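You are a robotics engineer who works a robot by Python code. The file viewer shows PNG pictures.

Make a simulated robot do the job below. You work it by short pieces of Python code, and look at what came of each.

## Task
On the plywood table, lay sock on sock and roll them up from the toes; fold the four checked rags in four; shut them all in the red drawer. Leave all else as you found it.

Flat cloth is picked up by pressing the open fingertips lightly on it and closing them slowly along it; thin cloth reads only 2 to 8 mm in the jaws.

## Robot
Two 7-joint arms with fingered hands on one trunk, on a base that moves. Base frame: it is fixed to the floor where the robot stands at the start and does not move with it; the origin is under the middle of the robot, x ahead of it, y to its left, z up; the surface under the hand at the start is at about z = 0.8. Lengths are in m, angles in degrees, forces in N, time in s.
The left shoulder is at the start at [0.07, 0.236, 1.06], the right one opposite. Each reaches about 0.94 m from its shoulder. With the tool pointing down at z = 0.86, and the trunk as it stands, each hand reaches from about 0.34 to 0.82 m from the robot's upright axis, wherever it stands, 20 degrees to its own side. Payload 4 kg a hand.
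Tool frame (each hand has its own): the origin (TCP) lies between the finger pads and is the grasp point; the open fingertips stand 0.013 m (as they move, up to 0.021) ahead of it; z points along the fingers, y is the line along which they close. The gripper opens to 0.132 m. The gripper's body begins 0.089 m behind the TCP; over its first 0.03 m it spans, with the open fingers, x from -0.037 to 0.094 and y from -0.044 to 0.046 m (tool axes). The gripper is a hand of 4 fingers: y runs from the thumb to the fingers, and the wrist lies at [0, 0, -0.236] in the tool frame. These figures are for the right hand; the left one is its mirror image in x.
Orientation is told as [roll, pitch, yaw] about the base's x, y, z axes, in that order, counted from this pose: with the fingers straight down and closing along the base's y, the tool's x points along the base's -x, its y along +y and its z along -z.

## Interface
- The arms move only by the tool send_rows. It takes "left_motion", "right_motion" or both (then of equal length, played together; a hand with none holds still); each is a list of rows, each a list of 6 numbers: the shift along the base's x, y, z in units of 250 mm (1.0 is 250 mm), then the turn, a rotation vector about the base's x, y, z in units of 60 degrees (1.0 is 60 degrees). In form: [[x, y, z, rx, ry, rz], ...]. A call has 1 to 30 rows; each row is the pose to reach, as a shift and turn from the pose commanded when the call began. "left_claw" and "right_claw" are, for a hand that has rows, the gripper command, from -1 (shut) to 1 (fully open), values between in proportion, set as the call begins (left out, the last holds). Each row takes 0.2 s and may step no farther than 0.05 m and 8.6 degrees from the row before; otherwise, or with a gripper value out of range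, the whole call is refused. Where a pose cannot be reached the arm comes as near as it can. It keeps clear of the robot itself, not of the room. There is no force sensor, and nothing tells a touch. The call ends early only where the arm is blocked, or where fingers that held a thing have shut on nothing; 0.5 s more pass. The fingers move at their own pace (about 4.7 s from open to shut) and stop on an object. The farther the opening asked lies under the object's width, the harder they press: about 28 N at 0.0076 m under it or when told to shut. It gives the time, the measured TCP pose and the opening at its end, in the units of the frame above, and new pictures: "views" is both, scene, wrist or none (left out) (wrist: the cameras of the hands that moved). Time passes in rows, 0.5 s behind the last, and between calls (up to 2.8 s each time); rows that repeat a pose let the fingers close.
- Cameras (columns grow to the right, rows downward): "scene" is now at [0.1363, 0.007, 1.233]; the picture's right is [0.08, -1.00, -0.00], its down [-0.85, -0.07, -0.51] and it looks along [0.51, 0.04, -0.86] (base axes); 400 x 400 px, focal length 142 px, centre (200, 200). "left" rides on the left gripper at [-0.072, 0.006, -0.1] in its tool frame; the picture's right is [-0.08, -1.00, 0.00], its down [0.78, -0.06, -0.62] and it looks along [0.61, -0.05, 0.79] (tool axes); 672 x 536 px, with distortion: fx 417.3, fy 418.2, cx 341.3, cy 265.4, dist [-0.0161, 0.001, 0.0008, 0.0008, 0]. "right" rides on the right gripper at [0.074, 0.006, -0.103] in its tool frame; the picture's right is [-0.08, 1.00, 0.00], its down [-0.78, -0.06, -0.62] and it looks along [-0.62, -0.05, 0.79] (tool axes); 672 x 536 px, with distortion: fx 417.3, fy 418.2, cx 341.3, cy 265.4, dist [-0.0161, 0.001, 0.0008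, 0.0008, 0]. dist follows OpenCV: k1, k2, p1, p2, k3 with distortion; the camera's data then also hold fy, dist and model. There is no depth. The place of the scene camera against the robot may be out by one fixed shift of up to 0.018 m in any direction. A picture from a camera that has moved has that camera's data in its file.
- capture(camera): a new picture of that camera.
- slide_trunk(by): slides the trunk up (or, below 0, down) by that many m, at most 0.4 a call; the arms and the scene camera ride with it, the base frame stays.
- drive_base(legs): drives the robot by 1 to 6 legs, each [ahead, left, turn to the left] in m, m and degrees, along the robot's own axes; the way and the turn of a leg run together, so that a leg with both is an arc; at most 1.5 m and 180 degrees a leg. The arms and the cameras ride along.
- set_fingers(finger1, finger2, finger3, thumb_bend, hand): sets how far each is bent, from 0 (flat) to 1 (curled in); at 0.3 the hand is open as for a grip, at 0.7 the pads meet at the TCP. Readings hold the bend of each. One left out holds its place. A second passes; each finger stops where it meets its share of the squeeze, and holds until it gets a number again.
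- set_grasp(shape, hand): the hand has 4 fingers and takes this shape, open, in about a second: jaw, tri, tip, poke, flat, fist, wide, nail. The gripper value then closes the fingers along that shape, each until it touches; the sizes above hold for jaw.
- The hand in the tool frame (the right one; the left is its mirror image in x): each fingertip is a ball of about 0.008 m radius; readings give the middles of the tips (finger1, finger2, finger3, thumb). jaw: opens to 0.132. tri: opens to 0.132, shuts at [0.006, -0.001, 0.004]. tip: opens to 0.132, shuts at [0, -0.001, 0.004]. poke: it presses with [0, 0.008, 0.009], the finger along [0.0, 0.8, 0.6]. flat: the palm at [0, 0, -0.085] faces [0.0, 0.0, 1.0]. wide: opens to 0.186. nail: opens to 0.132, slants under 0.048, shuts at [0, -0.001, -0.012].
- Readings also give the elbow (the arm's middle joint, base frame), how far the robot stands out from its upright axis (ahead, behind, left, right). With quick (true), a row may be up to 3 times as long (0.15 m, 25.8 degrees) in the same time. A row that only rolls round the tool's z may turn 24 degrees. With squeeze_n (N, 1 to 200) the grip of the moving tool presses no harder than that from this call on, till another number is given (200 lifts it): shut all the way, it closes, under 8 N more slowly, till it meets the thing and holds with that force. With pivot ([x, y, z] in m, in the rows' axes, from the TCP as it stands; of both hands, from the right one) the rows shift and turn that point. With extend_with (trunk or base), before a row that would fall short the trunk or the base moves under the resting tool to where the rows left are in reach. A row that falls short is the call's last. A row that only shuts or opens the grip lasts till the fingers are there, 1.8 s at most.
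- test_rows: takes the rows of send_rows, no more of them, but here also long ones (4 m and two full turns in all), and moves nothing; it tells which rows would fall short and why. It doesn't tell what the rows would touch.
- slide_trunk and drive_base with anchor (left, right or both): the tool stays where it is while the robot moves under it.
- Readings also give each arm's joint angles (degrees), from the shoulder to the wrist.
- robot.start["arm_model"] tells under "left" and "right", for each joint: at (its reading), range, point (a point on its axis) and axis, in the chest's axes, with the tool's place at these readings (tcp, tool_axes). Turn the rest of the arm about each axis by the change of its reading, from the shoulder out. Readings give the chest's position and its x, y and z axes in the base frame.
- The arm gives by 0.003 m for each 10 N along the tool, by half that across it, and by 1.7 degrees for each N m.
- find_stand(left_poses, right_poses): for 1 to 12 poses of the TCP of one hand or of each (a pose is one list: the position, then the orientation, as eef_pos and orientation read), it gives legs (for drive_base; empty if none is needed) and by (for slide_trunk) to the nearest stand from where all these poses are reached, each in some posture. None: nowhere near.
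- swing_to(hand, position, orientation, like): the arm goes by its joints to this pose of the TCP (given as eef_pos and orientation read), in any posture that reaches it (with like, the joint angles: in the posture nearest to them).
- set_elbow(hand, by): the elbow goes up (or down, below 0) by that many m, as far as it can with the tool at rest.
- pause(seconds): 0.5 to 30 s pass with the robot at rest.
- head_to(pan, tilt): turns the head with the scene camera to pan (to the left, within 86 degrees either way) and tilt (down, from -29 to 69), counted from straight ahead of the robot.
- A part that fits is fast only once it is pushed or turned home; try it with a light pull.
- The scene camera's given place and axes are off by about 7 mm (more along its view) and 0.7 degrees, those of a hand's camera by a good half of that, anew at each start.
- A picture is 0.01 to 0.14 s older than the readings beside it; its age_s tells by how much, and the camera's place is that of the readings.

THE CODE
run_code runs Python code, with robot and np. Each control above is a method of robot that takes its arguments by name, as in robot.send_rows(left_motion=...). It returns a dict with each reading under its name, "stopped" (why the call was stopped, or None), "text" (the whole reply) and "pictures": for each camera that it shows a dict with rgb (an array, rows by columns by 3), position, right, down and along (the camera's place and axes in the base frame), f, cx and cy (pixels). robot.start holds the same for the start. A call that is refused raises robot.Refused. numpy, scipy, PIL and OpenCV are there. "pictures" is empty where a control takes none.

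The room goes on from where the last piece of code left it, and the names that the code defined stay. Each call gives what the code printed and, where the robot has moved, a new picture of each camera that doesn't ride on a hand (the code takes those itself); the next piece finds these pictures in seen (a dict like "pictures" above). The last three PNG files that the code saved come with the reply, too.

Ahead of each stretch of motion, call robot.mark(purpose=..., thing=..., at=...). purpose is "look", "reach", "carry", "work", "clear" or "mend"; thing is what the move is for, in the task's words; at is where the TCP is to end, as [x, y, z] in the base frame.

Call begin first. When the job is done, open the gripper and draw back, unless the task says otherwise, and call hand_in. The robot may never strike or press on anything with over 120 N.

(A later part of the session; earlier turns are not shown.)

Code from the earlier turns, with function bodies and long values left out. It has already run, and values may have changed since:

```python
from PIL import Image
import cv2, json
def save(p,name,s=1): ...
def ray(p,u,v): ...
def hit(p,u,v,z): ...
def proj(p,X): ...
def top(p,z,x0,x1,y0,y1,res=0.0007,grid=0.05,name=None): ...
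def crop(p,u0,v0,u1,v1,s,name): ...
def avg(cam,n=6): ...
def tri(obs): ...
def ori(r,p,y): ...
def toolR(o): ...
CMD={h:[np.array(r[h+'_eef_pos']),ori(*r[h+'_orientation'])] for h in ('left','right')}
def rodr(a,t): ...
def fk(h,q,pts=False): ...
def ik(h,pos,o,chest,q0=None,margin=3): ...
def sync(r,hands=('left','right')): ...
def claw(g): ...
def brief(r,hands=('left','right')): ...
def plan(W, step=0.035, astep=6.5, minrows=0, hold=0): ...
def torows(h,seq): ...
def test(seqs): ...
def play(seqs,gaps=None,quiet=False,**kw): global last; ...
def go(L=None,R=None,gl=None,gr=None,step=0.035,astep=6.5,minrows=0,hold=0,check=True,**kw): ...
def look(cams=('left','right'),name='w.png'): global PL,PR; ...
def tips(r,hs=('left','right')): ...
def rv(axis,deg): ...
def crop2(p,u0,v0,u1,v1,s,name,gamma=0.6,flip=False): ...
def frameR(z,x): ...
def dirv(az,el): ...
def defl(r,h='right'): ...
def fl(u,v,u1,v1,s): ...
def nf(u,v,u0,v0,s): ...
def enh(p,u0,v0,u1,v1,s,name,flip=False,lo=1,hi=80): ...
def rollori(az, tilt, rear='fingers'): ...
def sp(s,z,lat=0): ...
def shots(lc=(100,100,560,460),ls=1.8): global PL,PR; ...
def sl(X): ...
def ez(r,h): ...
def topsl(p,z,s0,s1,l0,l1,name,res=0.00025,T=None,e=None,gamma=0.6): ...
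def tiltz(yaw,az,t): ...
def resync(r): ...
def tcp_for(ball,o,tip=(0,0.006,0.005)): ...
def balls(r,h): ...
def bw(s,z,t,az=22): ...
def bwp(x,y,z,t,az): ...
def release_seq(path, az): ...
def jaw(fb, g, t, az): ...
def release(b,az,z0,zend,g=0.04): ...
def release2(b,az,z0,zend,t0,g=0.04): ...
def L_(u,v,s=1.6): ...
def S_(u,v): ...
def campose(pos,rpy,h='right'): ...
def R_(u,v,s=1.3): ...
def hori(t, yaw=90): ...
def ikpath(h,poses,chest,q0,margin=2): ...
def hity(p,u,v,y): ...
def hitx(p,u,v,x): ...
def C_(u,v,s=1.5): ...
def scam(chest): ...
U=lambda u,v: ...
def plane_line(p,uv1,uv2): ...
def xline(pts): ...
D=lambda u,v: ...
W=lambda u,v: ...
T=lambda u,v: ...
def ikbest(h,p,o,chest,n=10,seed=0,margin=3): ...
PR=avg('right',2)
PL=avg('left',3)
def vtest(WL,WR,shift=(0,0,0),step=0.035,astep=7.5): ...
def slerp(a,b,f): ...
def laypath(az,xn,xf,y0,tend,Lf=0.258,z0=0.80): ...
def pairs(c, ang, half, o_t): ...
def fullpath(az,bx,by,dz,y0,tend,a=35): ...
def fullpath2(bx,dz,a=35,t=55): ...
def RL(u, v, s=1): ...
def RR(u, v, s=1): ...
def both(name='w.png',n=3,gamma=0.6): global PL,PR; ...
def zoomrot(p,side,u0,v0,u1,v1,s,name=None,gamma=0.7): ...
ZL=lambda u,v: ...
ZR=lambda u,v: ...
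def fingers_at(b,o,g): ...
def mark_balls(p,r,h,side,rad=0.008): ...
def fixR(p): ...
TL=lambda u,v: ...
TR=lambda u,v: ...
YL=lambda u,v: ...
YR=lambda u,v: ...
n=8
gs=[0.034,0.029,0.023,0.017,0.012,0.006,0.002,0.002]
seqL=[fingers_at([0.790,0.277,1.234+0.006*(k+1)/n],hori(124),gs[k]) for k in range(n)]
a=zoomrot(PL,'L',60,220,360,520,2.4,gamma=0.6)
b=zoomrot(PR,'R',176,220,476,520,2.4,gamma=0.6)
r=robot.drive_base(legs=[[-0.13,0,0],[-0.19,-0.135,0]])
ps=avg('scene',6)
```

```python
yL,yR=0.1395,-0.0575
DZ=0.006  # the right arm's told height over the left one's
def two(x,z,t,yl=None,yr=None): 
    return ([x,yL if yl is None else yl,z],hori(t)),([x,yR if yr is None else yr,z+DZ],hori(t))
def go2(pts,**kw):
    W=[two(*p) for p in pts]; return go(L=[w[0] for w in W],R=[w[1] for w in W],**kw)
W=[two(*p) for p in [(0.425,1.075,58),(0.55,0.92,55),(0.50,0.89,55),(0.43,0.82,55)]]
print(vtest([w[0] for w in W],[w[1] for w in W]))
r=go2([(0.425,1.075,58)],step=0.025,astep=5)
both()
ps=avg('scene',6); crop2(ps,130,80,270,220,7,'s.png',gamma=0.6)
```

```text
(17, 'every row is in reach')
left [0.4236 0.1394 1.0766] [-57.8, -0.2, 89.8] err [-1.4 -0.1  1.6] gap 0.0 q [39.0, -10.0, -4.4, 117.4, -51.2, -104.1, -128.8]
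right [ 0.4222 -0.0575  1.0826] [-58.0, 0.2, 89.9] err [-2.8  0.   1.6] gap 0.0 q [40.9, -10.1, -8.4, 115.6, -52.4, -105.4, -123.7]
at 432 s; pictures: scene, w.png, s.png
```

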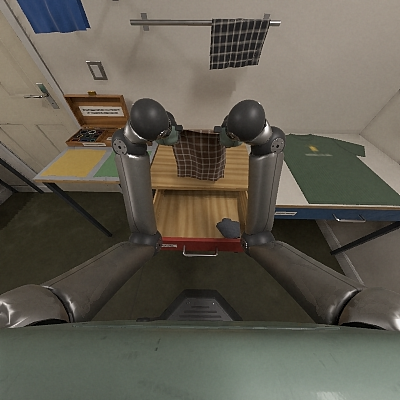

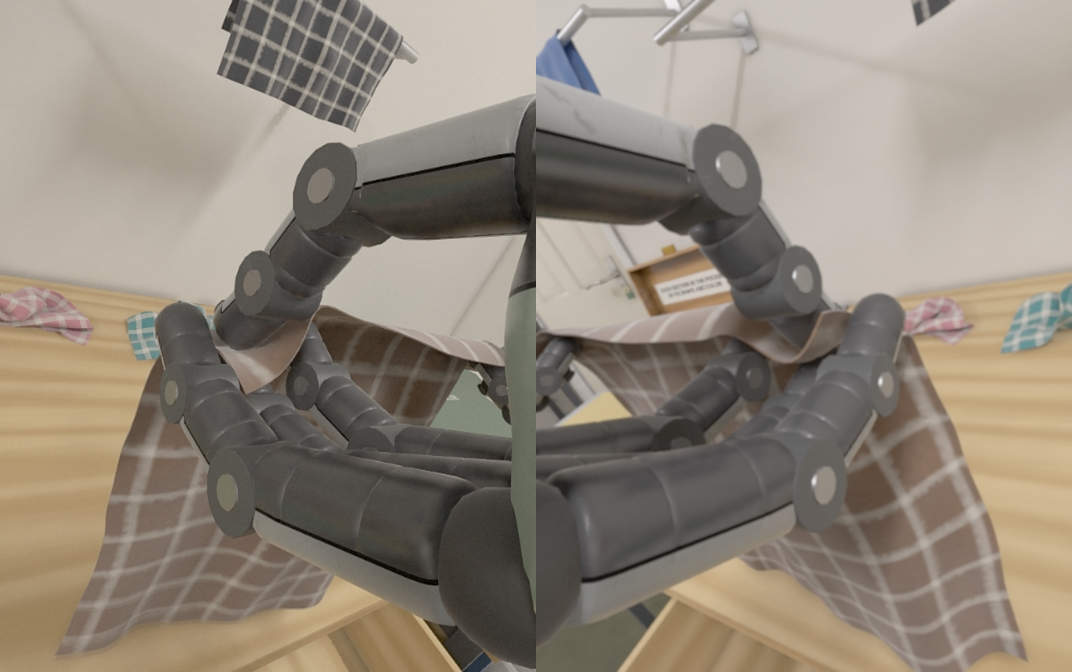

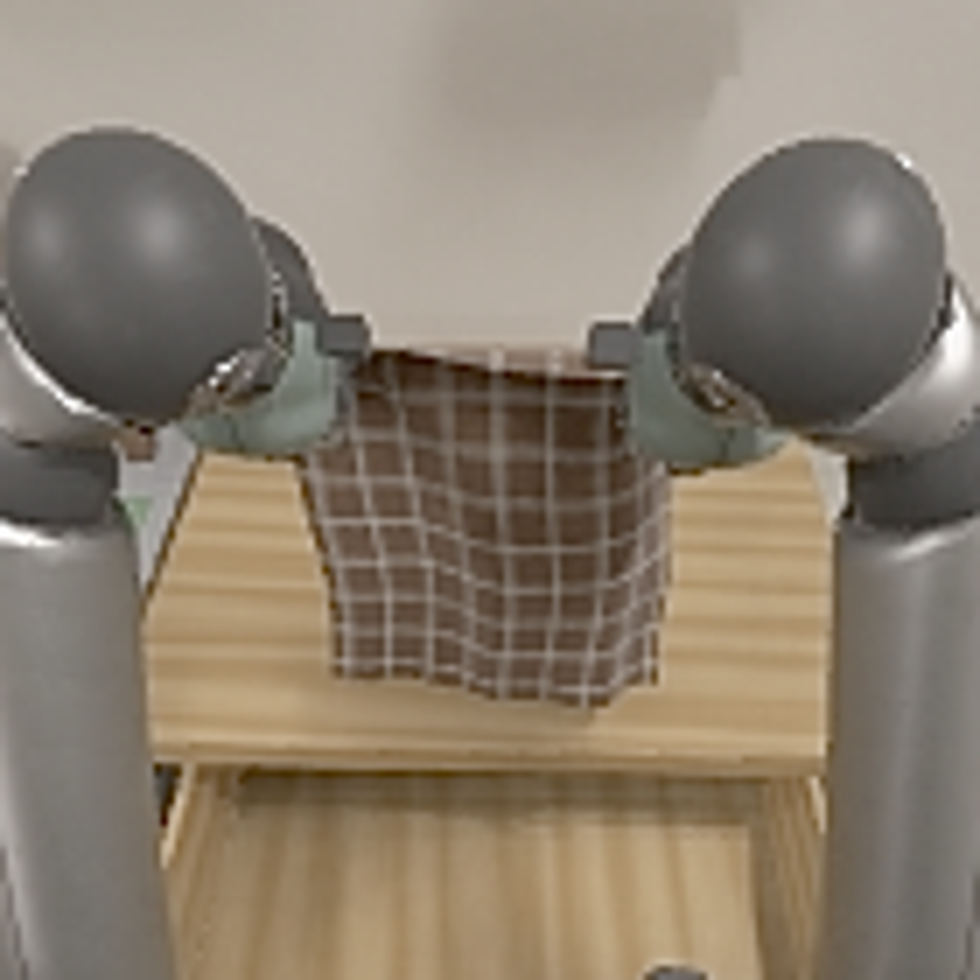

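```python
both(); PRf=fixR(PR); ps=avg('scene',6)
SS=lambda u,v:(130+(u+.5)/7-.5,80+(v+.5)/7-.5)
print('BL',tri([(PL,*RL(55,656)),(PRf,*RR(742-536,560))]),tri([(PL,*RL(55,656)),(ps,*SS(335,680))]))
print('BR',tri([(PL,*RL(322,603)),(PRf,*RR(1027-536,657))]),tri([(PRf,*RR(1027-536,657)),(ps,*SS(656,683))]))
print('table edge L cam',hit(PL,*RL(300,643),0.793),'R cam',hit(PRf,*RR(800-536,638),0.803),hit(ps,*SS(500,752),0.8))
```

```text
BL (array([0.456 , 0.1502, 0.8445]), [array([ 5.6, -0.2]), array([3.1, 1.1])]) (array([0.461 , 0.1467, 0.8246]), [array([-1.2, -0.9]), array([ 0.1, -0.1])])
BR (array([ 0.4529, -0.0705,  0.811 ]), [array([25.6, -6.3]), array([37.7,  6.4])]) (array([ 0.4573, -0.0845,  0.8334]), [array([ 19.3, -15.2]), array([-1.5, -1.3])])
table edge L cam [ 0.41836058 -0.0353533   0.793     ] R cam [0.43500082 0.0898757  0.803     ] [0.40963475 0.02344171 0.8       ]
at 432 s; pictures: w.png
```

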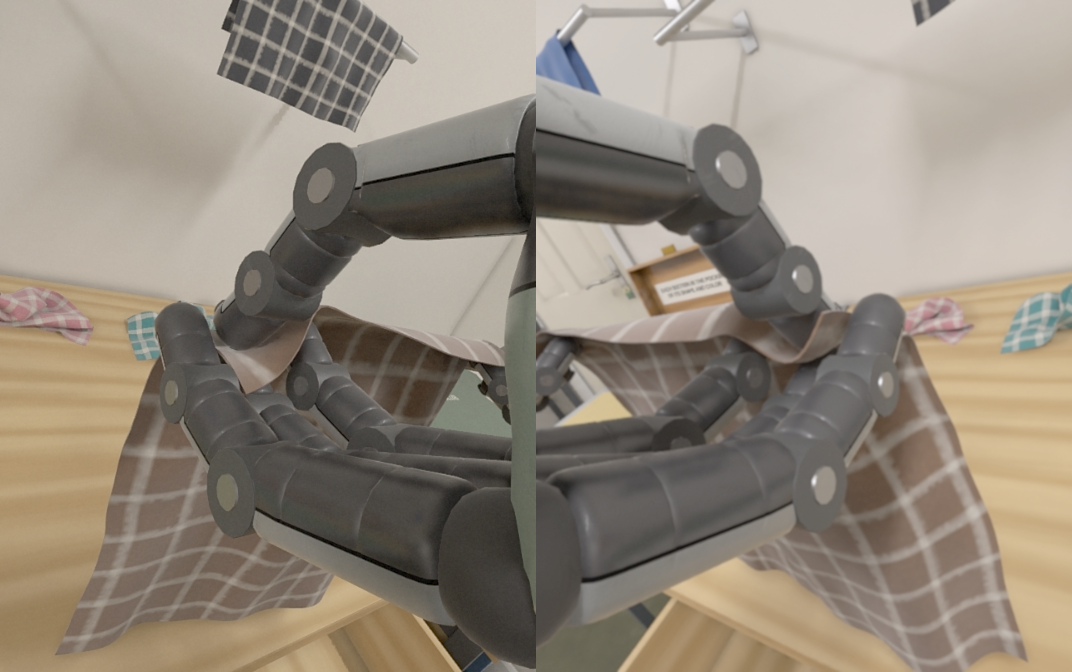

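```python
robot.mark(purpose='work',thing='brown checked rag: lay it and fold in half',at=[0.57,-0.057,0.925])
r=go2([(0.385,1.05,58),(0.382,1.012,58),(0.46,0.985,56),(0.53,0.945,55),(0.565,0.922,55)],step=[0.02,0.015,0.018,0.018,0.014],astep=5)
both()
ps=avg('scene',6); crop2(ps,130,100,270,220,7,'s.png',gamma=0.6)
```

```text
left [0.5635 0.1396 0.9229] [-55.2, -0.2, 89.8] err [-1.5  0.1  0.9] gap 0.0 q [51.7, 19.6, -41.0, 85.3, -31.3, -66.2, -107.7]
right [ 0.5627 -0.058   0.9296] [-54.8, 0.2, 89.8] err [-2.3 -0.5  1.6] gap 0.0 q [55.3, 17.6, -44.5, 83.3, -34.3, -67.4, -102.1]
at 439 s; pictures: scene, w.png, s.png
```

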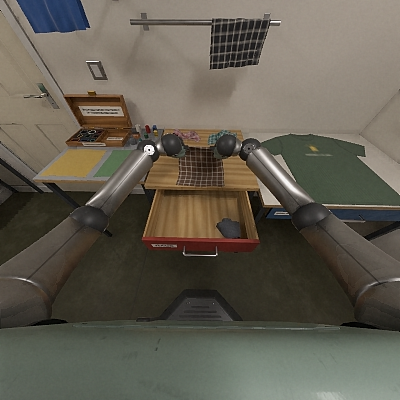

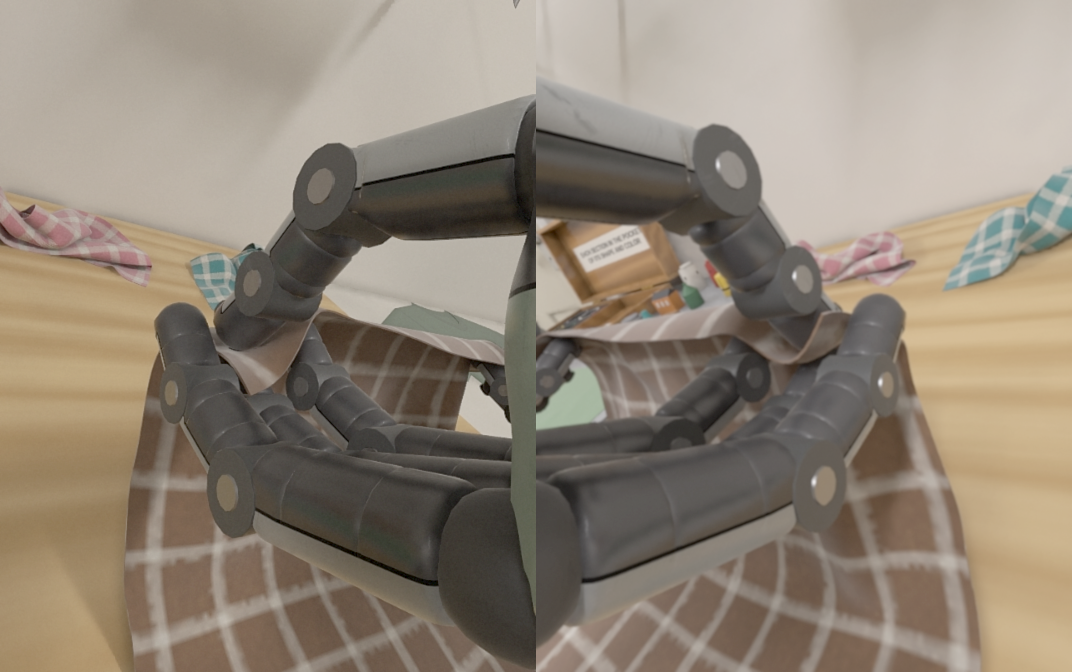

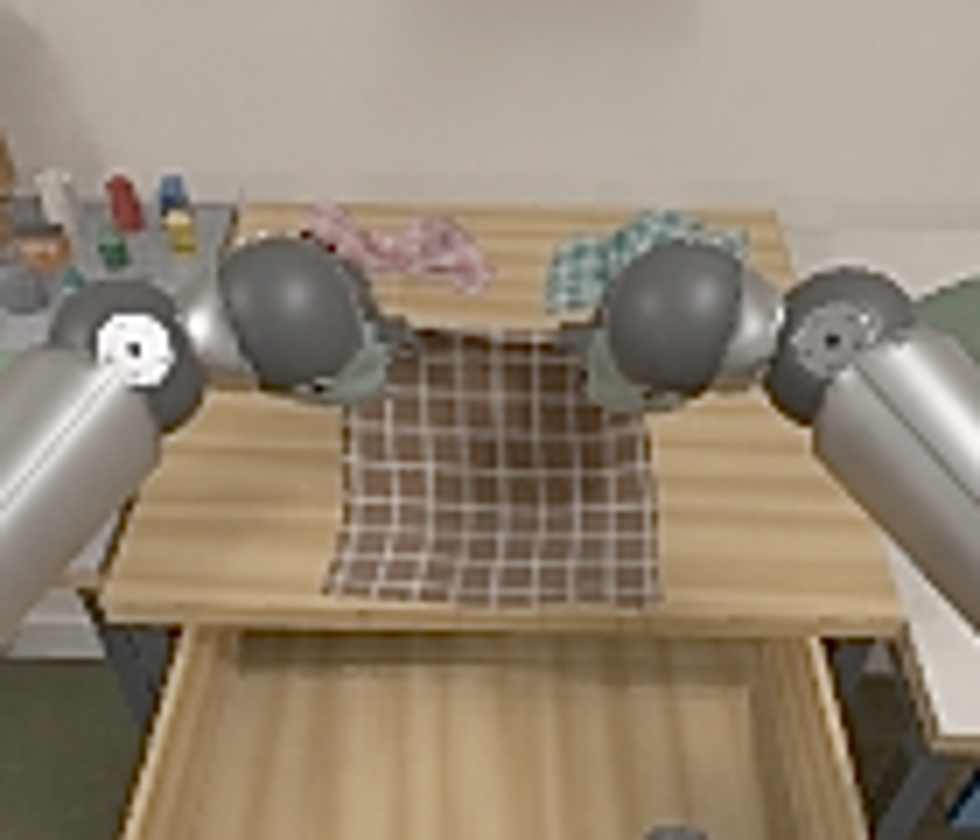

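```python
robot.mark(purpose='work',thing='brown checked rag: fold in half',at=[0.432,-0.057,0.826])
r=go2([(0.53,0.908,54),(0.48,0.88,52),(0.452,0.85,50)],step=0.014,astep=5)
both()
ps=avg('scene',6); crop2(ps,150,140,250,210,9,'s.png',gamma=0.6)
```

```text
left [0.4504 0.1398 0.8511] [-50.2, -0.1, 89.9] err [-1.6  0.3  1.1] gap 0.0 q [35.5, 23.8, -37.8, 104.5, -36.0, -75.3, -101.9]
right [ 0.4496 -0.0578  0.8574] [-50.3, 0.1, 90.0] err [-2.4 -0.3  1.4] gap 0.0 q [38.7, 21.7, -41.0, 103.1, -38.5, -77.0, -97.4]
at 442 s; pictures: scene, w.png, s.png
```

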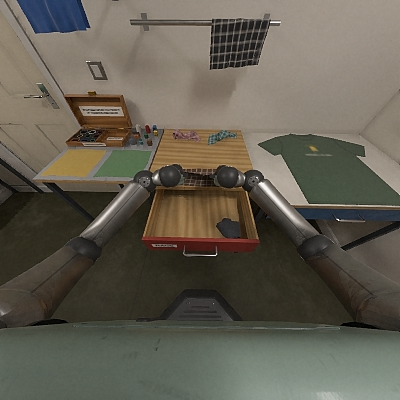

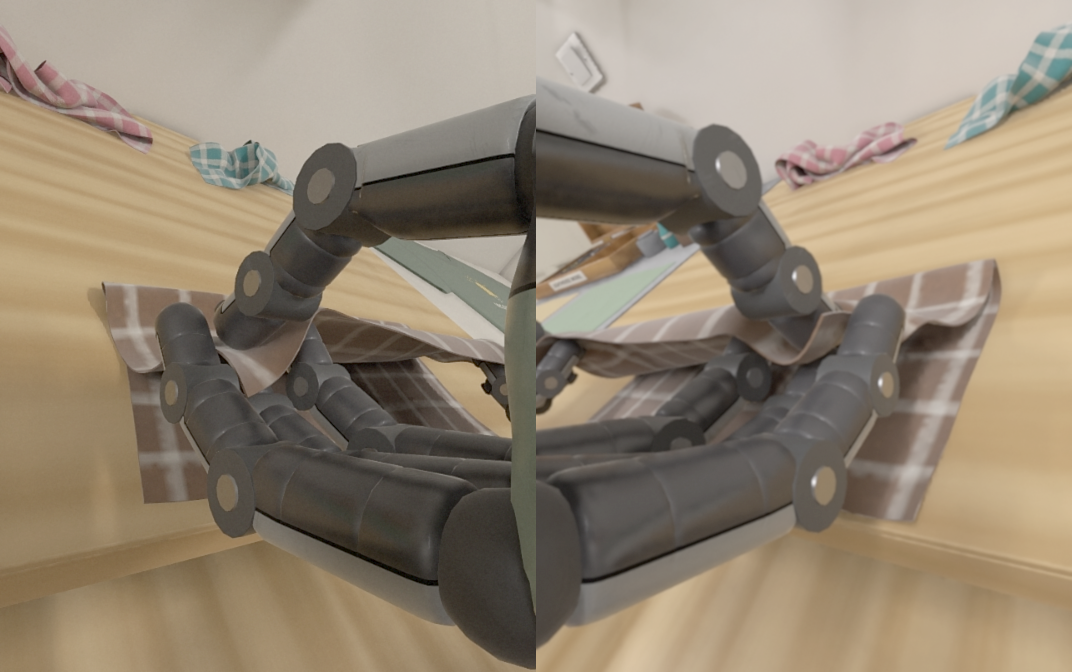

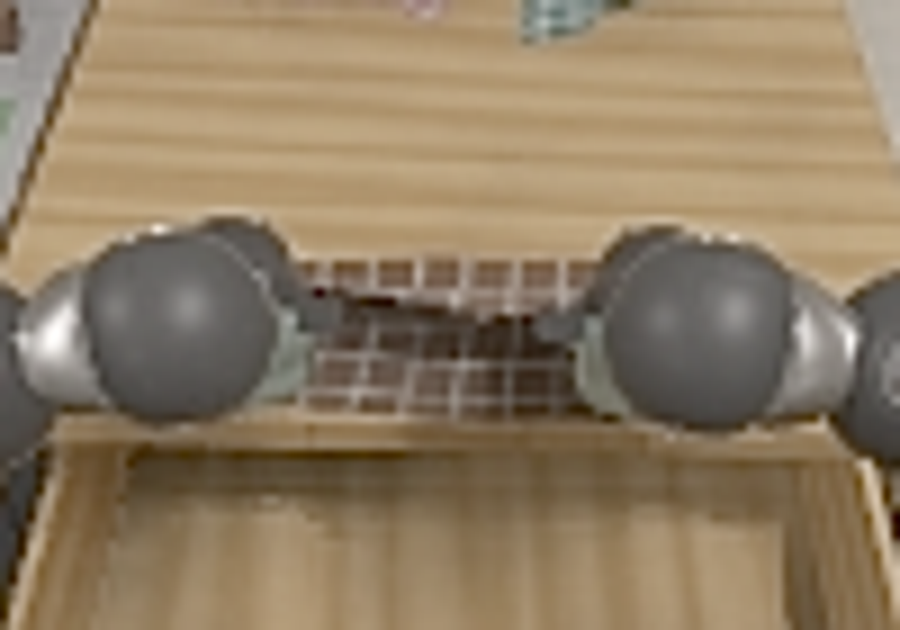

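```python
PRf=fixR(PR)
print('lower L',hit(PL,*RL(144,502),0.796),'fold L',hit(PL,*RL(104,284),0.806),'edge',hit(PL,*RL(120,551),0.795))
print('lower R',hit(PRf,*RR(915-536,521),0.805),'fold R',hit(PRf,*RR(997-536,260),0.815),'edge',hit(PRf,*RR(950-536,545),0.803))
# held corners, in the tool frame (depth from the pinch plane)
for h,p,uv in (('left',PL,RL(248,393)),('right',PRf,RR(822-536,312))):
    Rt=toolR(ori(*r[h+'_orientation'])); tcp=np.array(r[h+'_eef_pos']); d=ray(p,*uv); d/=np.linalg.norm(d)
    print(h,[np.round(Rt.T@(np.array(p['position'])+d*s-tcp),3) for s in (0.1,0.11,0.12)])
print(balls(r,'left'),balls(r,'right'))
```

```text
lower L [0.43218708 0.15975682 0.796     ] fold L [0.53477952 0.15488062 0.806     ] edge [0.41988635 0.16948108 0.795     ]
lower R [ 0.42388989 -0.08256427  0.805     ] fold R [ 0.55179428 -0.09004467  0.815     ] edge [ 0.4200684 -0.0930387  0.803    ]
left [array([-0.014,  0.016, -0.02 ]), array([-0.008,  0.017, -0.012]), array([-0.002,  0.018, -0.004])]
right [array([ 0.02 , -0.003, -0.02 ]), array([ 0.015, -0.004, -0.012]), array([ 0.009, -0.005, -0.004])]
[[0.4531 0.1634 0.849 ]
 [0.4495 0.1401 0.8386]
 [0.4537 0.1167 0.8513]
 [0.4567 0.1408 0.8501]] [[ 0.4527 -0.0804  0.8569]
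 [ 0.4479 -0.0584  0.8435]
 [ 0.455  -0.0347  0.8579]
 [ 0.4536 -0.0577  0.8578]]
at 442 s; pictures: none, as the robot has not moved
```

```python
a=zoomrot(PL,'L',70,250,300,540,3,gamma=0.6); b=zoomrot(PR,'R',250,240,480,530,3,gamma=0.6)
Image.fromarray(np.hstack([a,b])).save('t.png')
a=top(PL,0.797,0.40,0.60,0.08,0.20,res=0.0003,grid=0.02); b=top(PRf,0.806,0.40,0.60,-0.13,-0.01,res=0.0003,grid=0.02)
Image.fromarray(np.hstack([a,b])).save('s.png')
print(hit(ps,150+450/9,140+258/9,0.81),hit(ps,150+320/9,140+260/9,0.81),hit(ps,150+580/9,140+260/9,0.81),hit(ps,150+330/9,140+410/9,0.802),hit(ps,150+580/9,140+418/9,0.802))
```

```text
[0.54228129 0.02851135 0.81      ] [0.54042523 0.11056268 0.81      ] [ 0.54028081 -0.05353874  0.81      ] [0.41794451 0.09789874 0.802     ] [ 0.41150212 -0.04600705  0.802     ]
at 442 s; pictures: t.png, s.png
```

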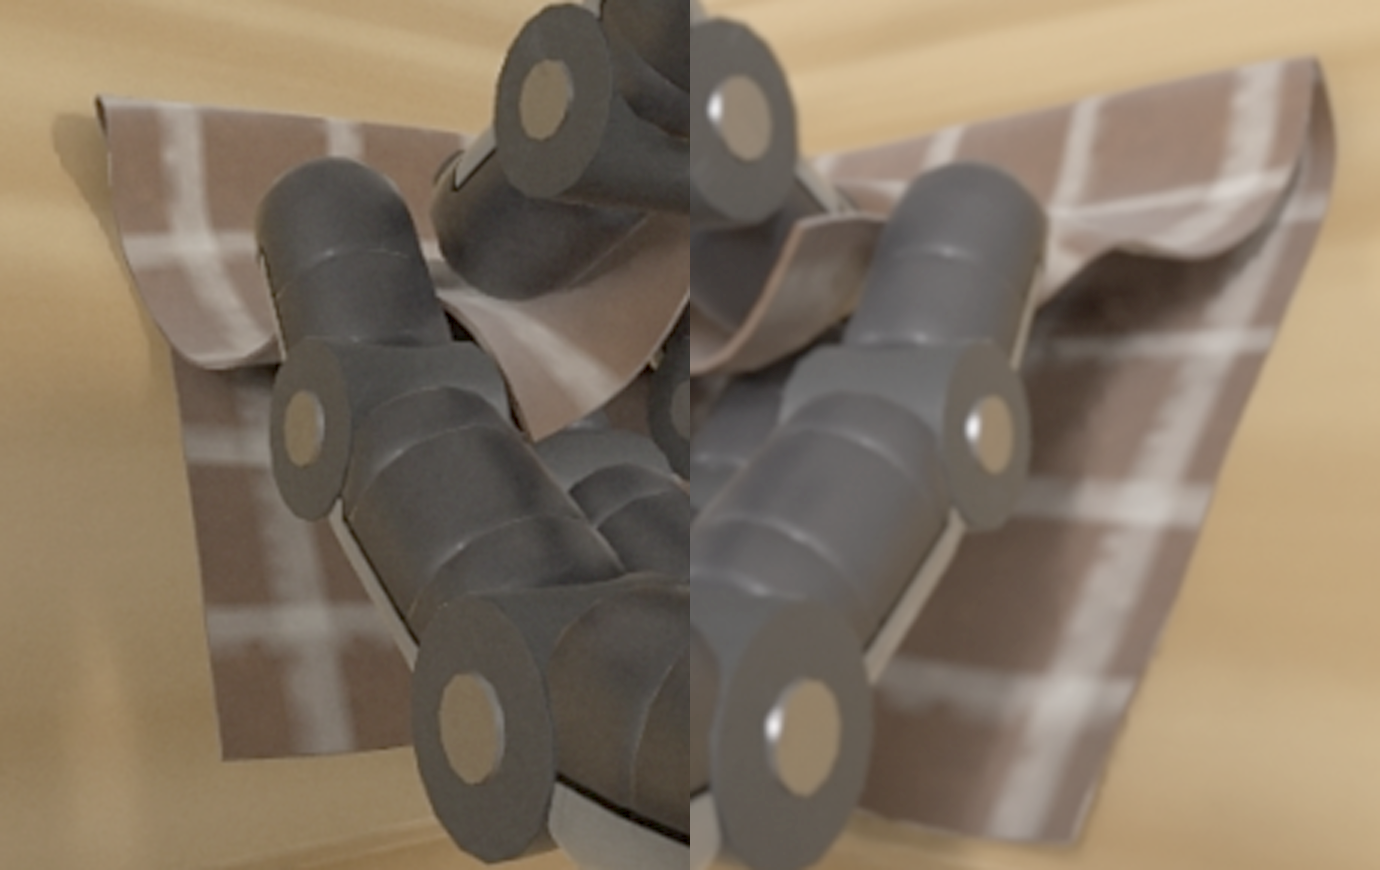

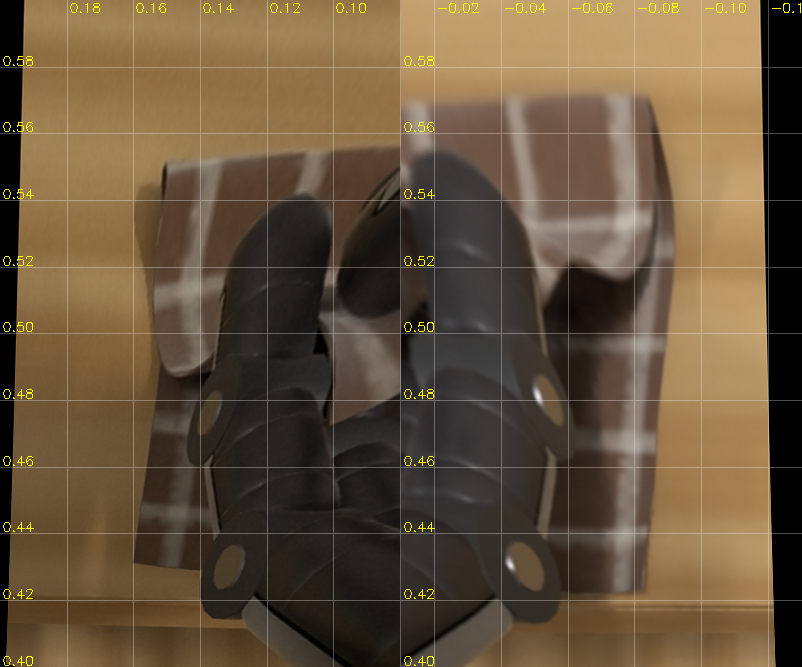

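```python
r=go(L=[([0.446,0.1435,0.824],hori(46))],R=[([0.440,-0.060,0.831],hori(46))],step=0.007)
print(defl(r,'left'),defl(r,'right'))
both(); PRf=fixR(PR)
a=zoomrot(PL,'L',20,150,300,520,2.4,gamma=0.6); b=zoomrot(PR,'R',250,150,530,520,2.4,gamma=0.6)
Image.fromarray(np.hstack([a,b])).save('t.png')
```

```text
left [0.4434 0.1424 0.8244] [-46.2, 0.0, 89.7] err [-2.6 -1.1  0.4] gap 0.0 q [32.6, 21.2, -33.6, 102.3, -40.6, -75.4, -102.4]
right [ 0.437  -0.0595  0.8319] [-45.9, 0.1, 90.1] err [-3.   0.5  0.9] gap 0.0 q [34.6, 18.4, -35.6, 102.0, -43.4, -78.7, -98.5]
1.5427248620541014 1.1874342087037901
at 443 s; pictures: scene, w.png, t.png
```

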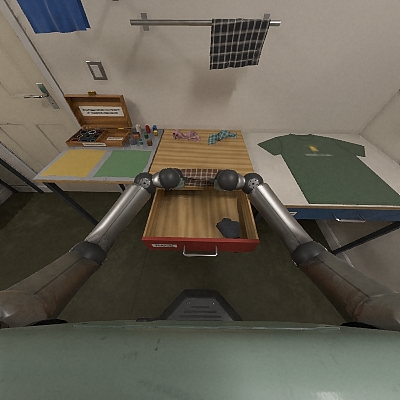

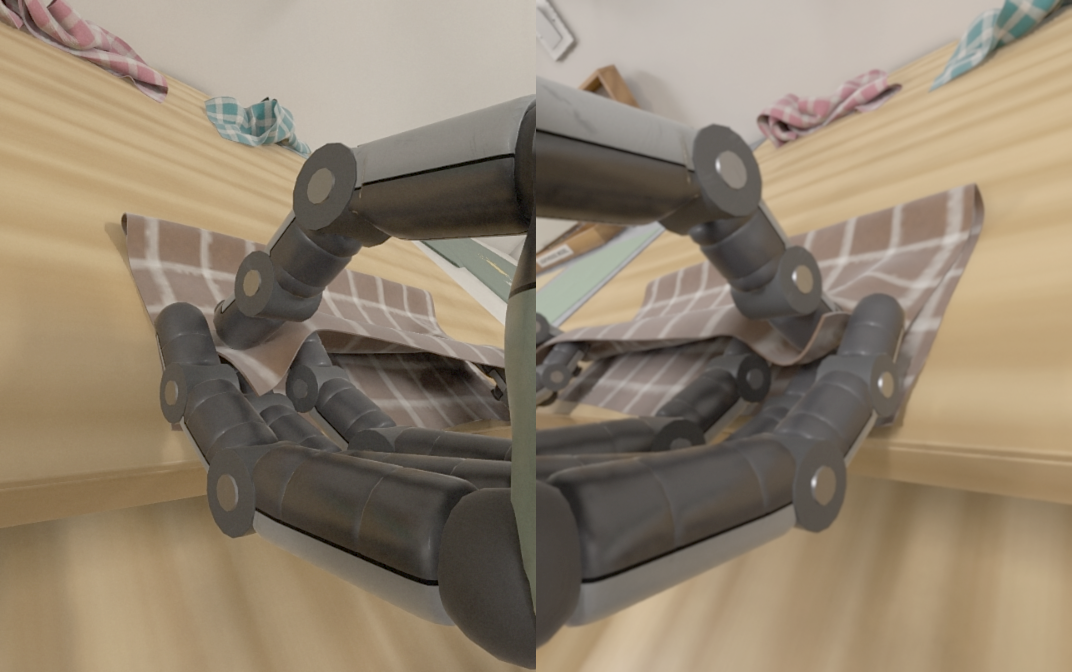

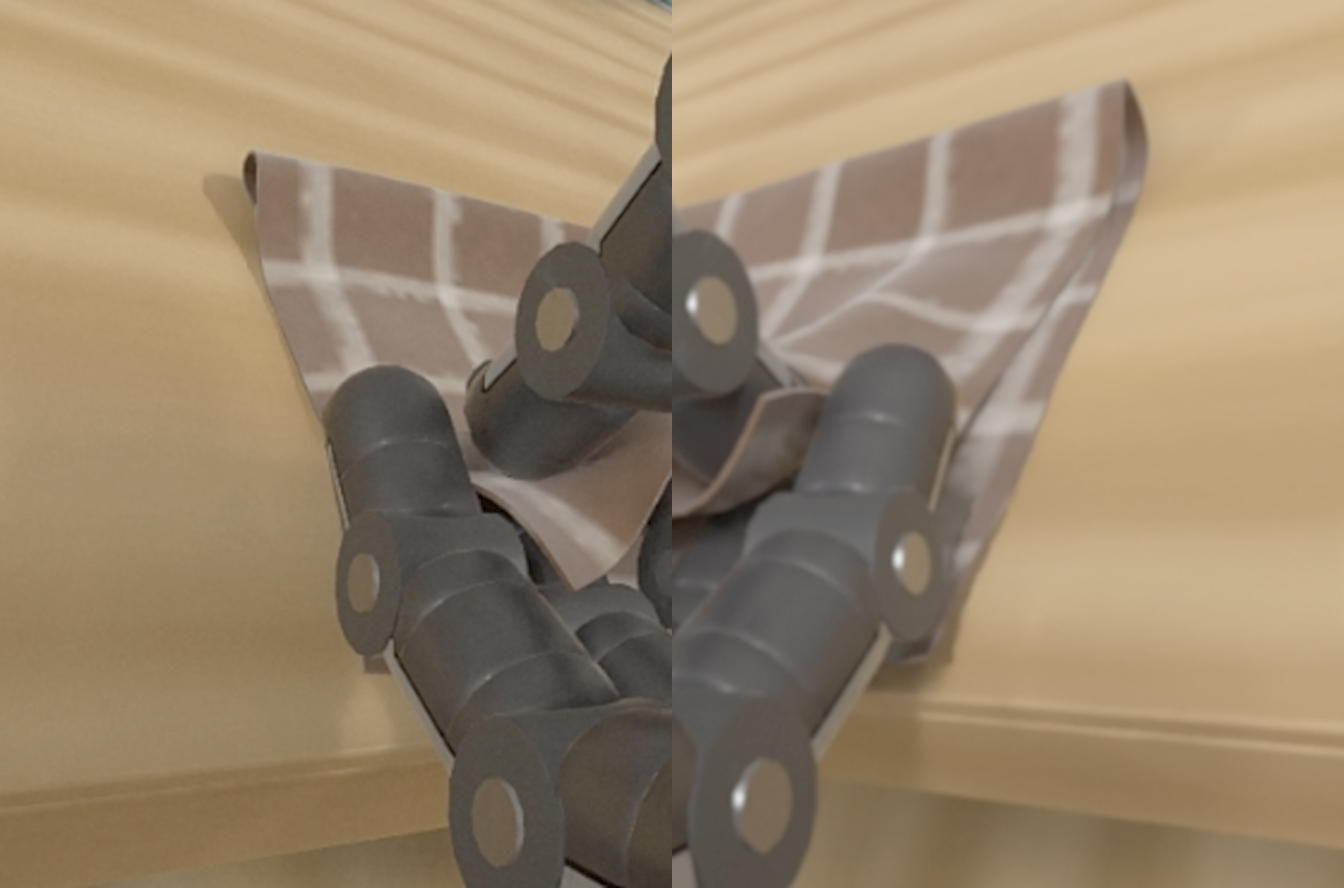

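```python
print('lower L',hit(PL,*RL(20+364/2.4,150+672/2.4),0.796),'lower R',hit(PRf,*RR(250+(925-672)/2.4,150+660/2.4),0.805))
robot.mark(purpose='clear',thing='brown checked rag',at=[0.39,-0.06,0.84])
bL=toolR(hori(46))@np.array([0,0.010,0.005])+CMD['left'][0]; bR=toolR(hori(46))@np.array([0,0.010,0.005])+CMD['right'][0]
prof=[(0,0,46,0.004),(0,0,45,0.009),(0,-0.001,43,0.015),(-0.002,-0.002,40,0.02),(-0.006,-0.003,36,0.024),(-0.012,-0.003,32,0.024),(-0.02,-0.003,29,0.024),(-0.03,-0.003,27,0.024),(-0.042,0.0,26,0.024),(-0.055,0.008,26,0.024)]
seq={h:[fingers_at(b+[dx,0,dz],hori(t),g) for dx,dz,t,g in prof] for h,b in (('left',bL),('right',bR))}
print(test(seq))
r=play(seq,{'left':0.024,'right':0.024})
both(); PRf=fixR(PR)
```

```text
lower L [0.42993841 0.16085741 0.796     ] lower R [ 0.42375349 -0.08105003  0.805     ]
every row is in reach
left [0.4014 0.1437 0.8353] [-26.3, 0.2, 90.2] err [-2.   0.2  0.7] gap 0.0229 q [98.7, 27.0, -107.8, 97.6, -66.0, -19.0, -20.6]
right [ 0.3953 -0.0608  0.8433] [-26.3, 0.1, 89.6] err [-2.1 -0.8  1.7] gap 0.0237 q [100.4, 22.8, -108.5, 97.3, -67.2, -17.9, -16.5]
at 451 s; pictures: scene, w.png
```

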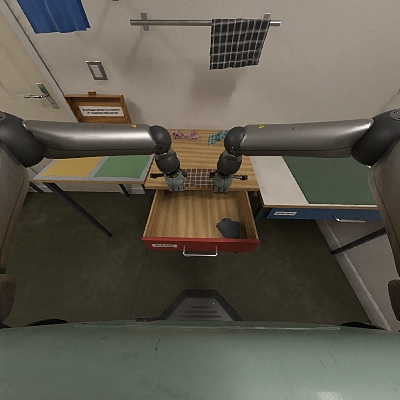

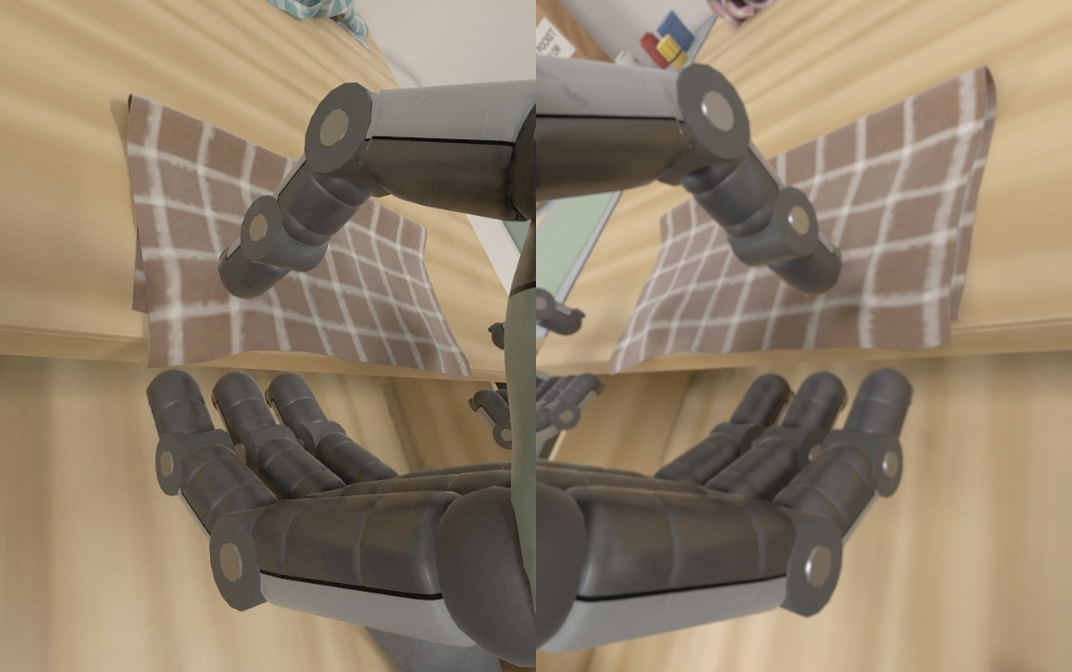

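```python
print('top L',hit(PL,*RL(149,367),0.798),'lower L',hit(PL,*RL(133,311),0.796),'fold L',hit(PL,*RL(130,95),0.808),tri([(PL,*RL(130,95)),(PRf,*RR(661-536,218))]))
print('top R',hit(PRf,*RR(948-536,343),0.807),'lower R',hit(PRf,*RR(957-536,320),0.805),'fold R',hit(PRf,*RR(988-536,67),0.818),tri([(PL,*RL(423,227)),(PRf,*RR(988-536,67))]))
a=top(PL,0.799,0.39,0.58,0.03,0.19,res=0.0003,grid=0.02); b=top(PRf,0.808,0.39,0.58,-0.12,0.03,res=0.0003,grid=0.02)
Image.fromarray(np.hstack([a,b])).save('s.png')
```

```text
top L [0.40470662 0.15920914 0.798     ] lower L [0.42705169 0.1618655  0.796     ] fold L [0.53021388 0.15822831 0.808     ] (array([0.541 , 0.1553, 0.8054]), [array([8.3, 2.2]), array([ 4.3, -2.1])])
top R [ 0.40669059 -0.09080268  0.807     ] lower R [ 0.41632902 -0.09247808  0.805     ] fold R [ 0.52911158 -0.1024963   0.818     ] (array([ 0.5427, -0.0991,  0.8027]), [array([6.8, 4. ]), array([14.7, -2.6])])
at 451 s; pictures: s.png
```

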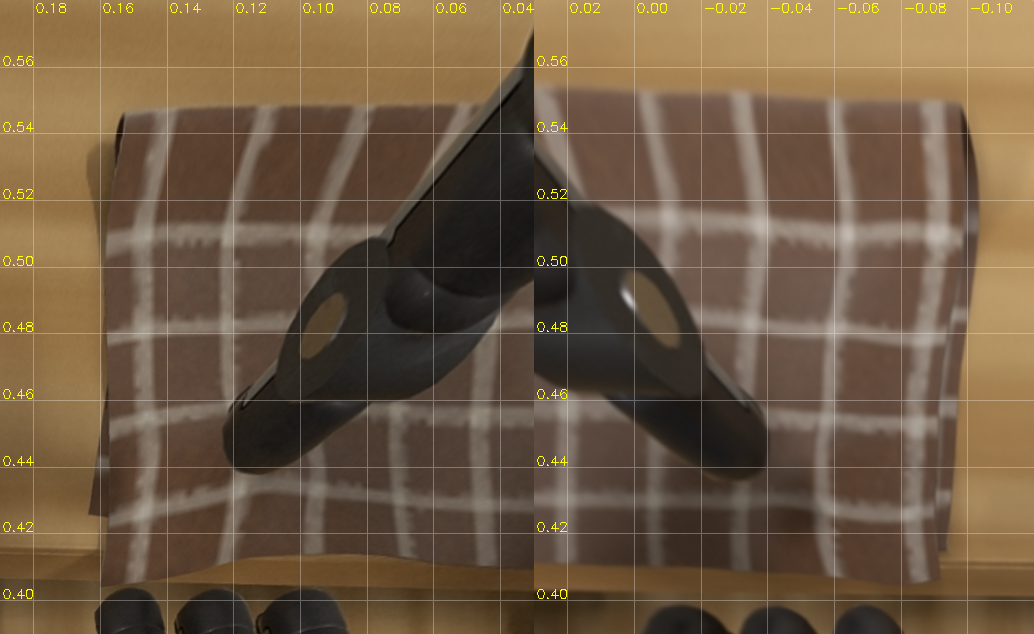

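```python
def seq2(sh,yc=0.03,tend=30):
    P=lambda p:np.array(p)-sh
    WR=[(np.array([0.36,-0.02,0.875]),hori(10,130)),(P([0.475,yc,0.87]),ori(0,0,180)),(P([0.475,yc,0.82]),None),(P([0.54,yc,0.82]),ori(0,0,135)),(P([0.518,yc,0.82]),ori(0,0,90)),(P([0.45,yc,0.86]),hori(20)),(P([0.38,yc,0.81]),hori(45)),(P([0.405,yc,0.81]),hori(45)),(P([0.37,yc,0.92]),hori(20)),(P([0.45,yc,0.90]),hori(-10)),(P([0.52,yc,0.83]),hori(-tend)),(P([0.53,yc,0.86]),hori(0)),(P([0.40,yc,0.81]),hori(45)),(P([0.33,0.19,0.80]),hori(40)),(P([0.29,0.19,0.68]),hori(30))]
    return WR
for db in (0.12,0.15,0.18):
    WR=seq2(np.array([db,0,0])); 
    WL=[(np.array([0.30,0.33,0.90]),hori(26))]+[(None,None)]*(len(WR)-1)
    print(db,vtest(WL[:7],WR[:7],step=0.04,astep=8)); print('   ',vtest(WL,WR,step=0.04,astep=8))
```

```text
0.12 (36, 'every row is in reach')
    (69, 'right hand would fall short: row 21, 22, 23, 29 (row 21: joint 3 at its end (1 is at the shoulder); short by 0.054 m and 9.0 degrees; another posture of the arm reaches the last pose; with extend_with the robot looks for a place from which the rows are in reach)')
0.15 (36, 'every row is in reach')
    (69, 'right hand would fall short: row 21, 22, 28, 29, 30 (row 21: joint 3 at its end (1 is at the shoulder); short by 0.035 m and 6.0 degrees; another posture of the arm reaches the last pose; with extend_with the robot looks for a place from which the rows are in reach)')
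0.18 (36, 'every row is in reach')
    (69, 'right hand would fall short: row 21, 22, 27, 28, 29, 30 (row 21: joint 3 at its end (1 is at the shoulder); short by 0.016 m and 3.0 degrees; another posture of the arm reaches the last pose; with extend_with the robot looks for a place from which the rows are in reach)')
at 451 s; pictures: scene
```

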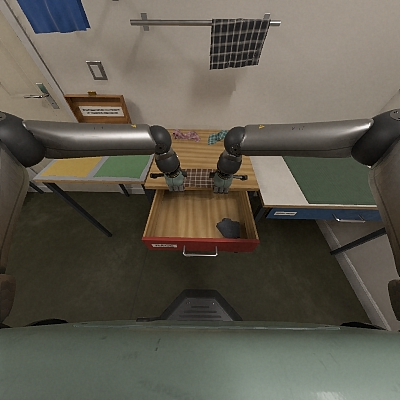

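```python
def seq2L(sh,yc=0.17,tend=30):
    P=lambda p:np.array(p)-sh
    W=[(np.array([0.36,0.09,0.87]),hori(10,50)),(P([0.475,0.034,0.865]),ori(0,0,0)),(P([0.475,0.034,0.815]),None),(P([0.535,0.11,0.815]),ori(0,0,45)),(P([0.518,yc,0.815]),ori(0,0,90)),(P([0.45,yc,0.86]),hori(20)),(P([0.38,yc,0.805]),hori(45)),(P([0.405,yc,0.805]),hori(45)),(P([0.37,yc,0.92]),hori(20)),(P([0.45,yc,0.90]),hori(-10)),(P([0.52,yc,0.83]),hori(-tend)),(P([0.53,yc,0.86]),hori(0)),(P([0.40,yc,0.81]),hori(45)),(P([0.33,0.19,0.80]),hori(40)),(P([0.29,0.19,0.68]),hori(30))]
    return W
for db in (0.12,0.15,0.18):
    WL=seq2L(np.array([db,0,0])); 
    WR=[(np.array([0.30,-0.22,0.90]),hori(26))]+[(None,None)]*(len(WL)-1)
    print(db,vtest(WL[:7],WR[:7],step=0.04,astep=8)); print('   ',vtest(WL,WR,step=0.04,astep=8))
```

```text
0.12 (33, 'every row is in reach')
    (61, 'left hand would fall short: row 22, 23 (row 22: joint 3 at its end (1 is at the shoulder); short by 0.024 m and 4.0 degrees; another posture of the arm reaches the last pose; with extend_with the robot looks for a place from which the rows are in reach)')
0.15 (33, 'every row is in reach')
    (61, 'left hand would fall short: row 22 (row 22: joint 3, 5 at its end (1 is at the shoulder); short by 0.006 m and 1.0 degrees; another posture of the arm reaches the last pose; with extend_with the robot looks for a place from which the rows are in reach)')
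0.18 (33, 'every row is in reach')
    (61, 'left hand would fall short: row 28, 29 (row 28: joint 4, 5 at its end (1 is at the shoulder); short by 0.03 m and 1.0 degrees; another posture of the arm reaches the last pose; with extend_with the robot looks for a place from which the rows are in reach)')
at 451 s; pictures: scene
```

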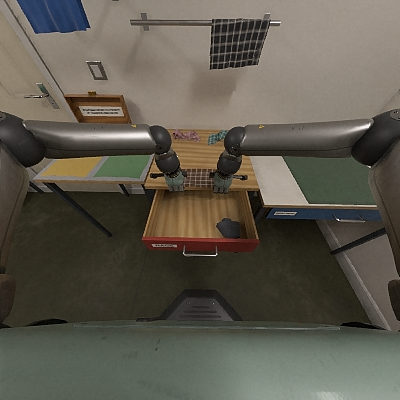

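```python
robot.mark(purpose='reach',thing='brown checked rag: turn it on the table',at=[0.475,0.034,0.83])
oS=rv([1,0,0],38)*ori(0,0,90)
WL=[([0.365,0.10,0.865],hori(12,55)),([0.318,0.036,0.862],ori(0,0,0))]
WR=[([0.35,-0.11,0.87],slerp(hori(26),oS,0.45)),([0.29,-0.15,0.875],oS)]
r=go(L=WL,R=WR,gl=0.11,gr=0.12,step=0.02,astep=6.5,minrows=14)
r=robot.drive_base(legs=[[0.16,0,0]]); last=r
resync(r); brief(r); print(r['robot x, y, heading'],r['chest position'],r['stopped'])
PL=avg('left',3); PR=avg('right',3); PRf=fixR(PR)
Image.fromarray(np.hstack([(255*(PL['rgb']/255.)**0.6).astype(np.uint8),(255*(PR['rgb'][::-1,::-1]/255.)**0.6).astype(np.uint8)])).save('w.png')
top(PL,0.797,0.38,0.58,-0.12,0.19,res=0.0004,grid=0.02,name='t.png')
```

```text
left [0.3156 0.0345 0.863 ] [0.0, -0.1, 0.1] err [-2.4 -1.5  1. ] gap 0.1082 q [110.0, 5.9, -116.2, 84.7, -67.6, 21.7, -101.2]
right [ 0.2876 -0.1515  0.8772] [0.1, -38.0, 89.8] err [-2.4 -1.5  2.2] gap 0.1203 q [94.2, 59.6, -99.6, 103.7, -55.1, 26.7, -38.9]
left [0.4789 0.0367 0.862 ] [0.0, 0.2, 0.3] err [-1.5  0.   1.2] gap 0.1082 q [109.9, 5.8, -116.3, 84.4, -67.7, 21.9, -101.4]
right [ 0.4511 -0.1498  0.8763] [0.1, -38.0, 90.0] err [-1.5  0.   1.2] gap 0.1203 q [94.2, 59.6, -99.6, 103.6, -55.0, 26.8, -39.0]
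[-0.0751, 0.0327, -0.0] [-0.0711, 0.0272, 1.1547] None
at 456 s; pictures: scene, w.png, t.png
```

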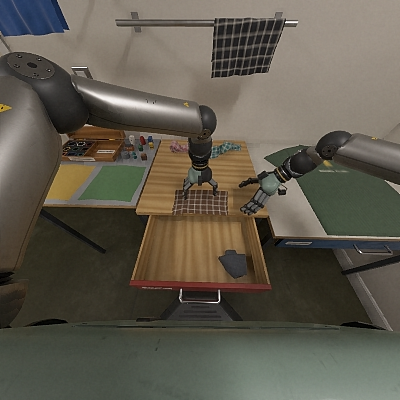

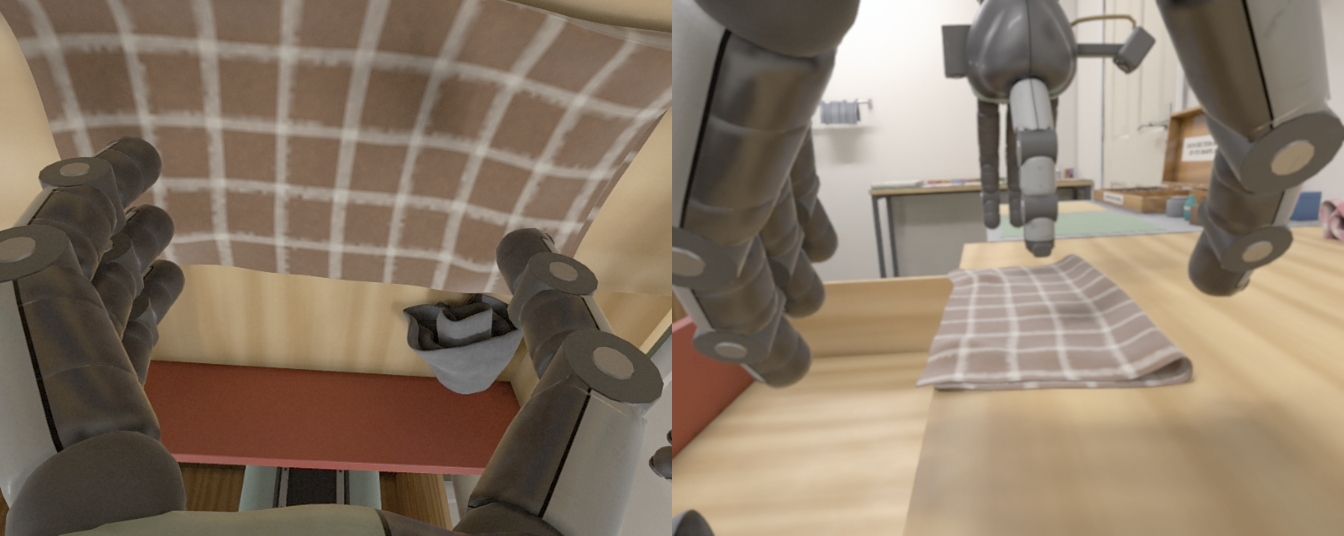

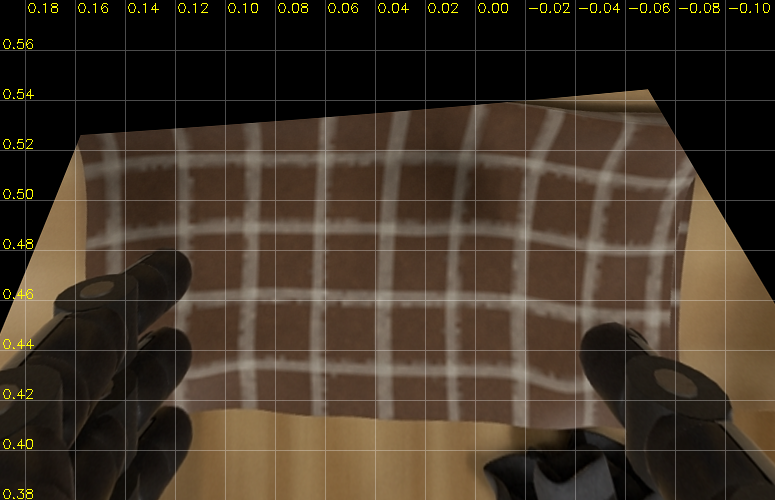

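```python
def zerr(r,h): return (r[h+'_eef_pos'][2]-CMD[h][0][2])*1000
def side(name='t.png',box=(100,100,600,460),s=2.0,cam='right',n=2):
    p=avg(cam,n); a=p['rgb'][::-1,::-1][box[1]:box[3],box[0]:box[2]]
    a=cv2.resize(np.ascontiguousarray(a),None,fx=s,fy=s,interpolation=cv2.INTER_CUBIC)
    Image.fromarray((255*(a/255.)**0.8).astype(np.uint8)).save(name); return p
r=go(L=[([0.479,0.038,0.83],ori(0,0,0)),([0.479,0.038,0.8135],None)],step=[0.016,0.007])
print(zerr(r,'left')); tips(r,['left'])
PR=side(box=(220,200,540,420),s=3)
```

```text
left [0.4767 0.0396 0.8151] [0.0, 0.1, 0.3] err [-2.3  1.6  1.6] gap 0.1082 q [105.2, 5.5, -118.4, 83.8, -64.7, 17.8, -101.3]
1.6000000000000458
   left bend [0.37, 0.37, 0.37, 0.38] tips [[62.5, 4.9], [63.4, 4.6], [63.3, 5.9], [-64.5, 3.7]]
at 458 s; pictures: scene, t.png
```

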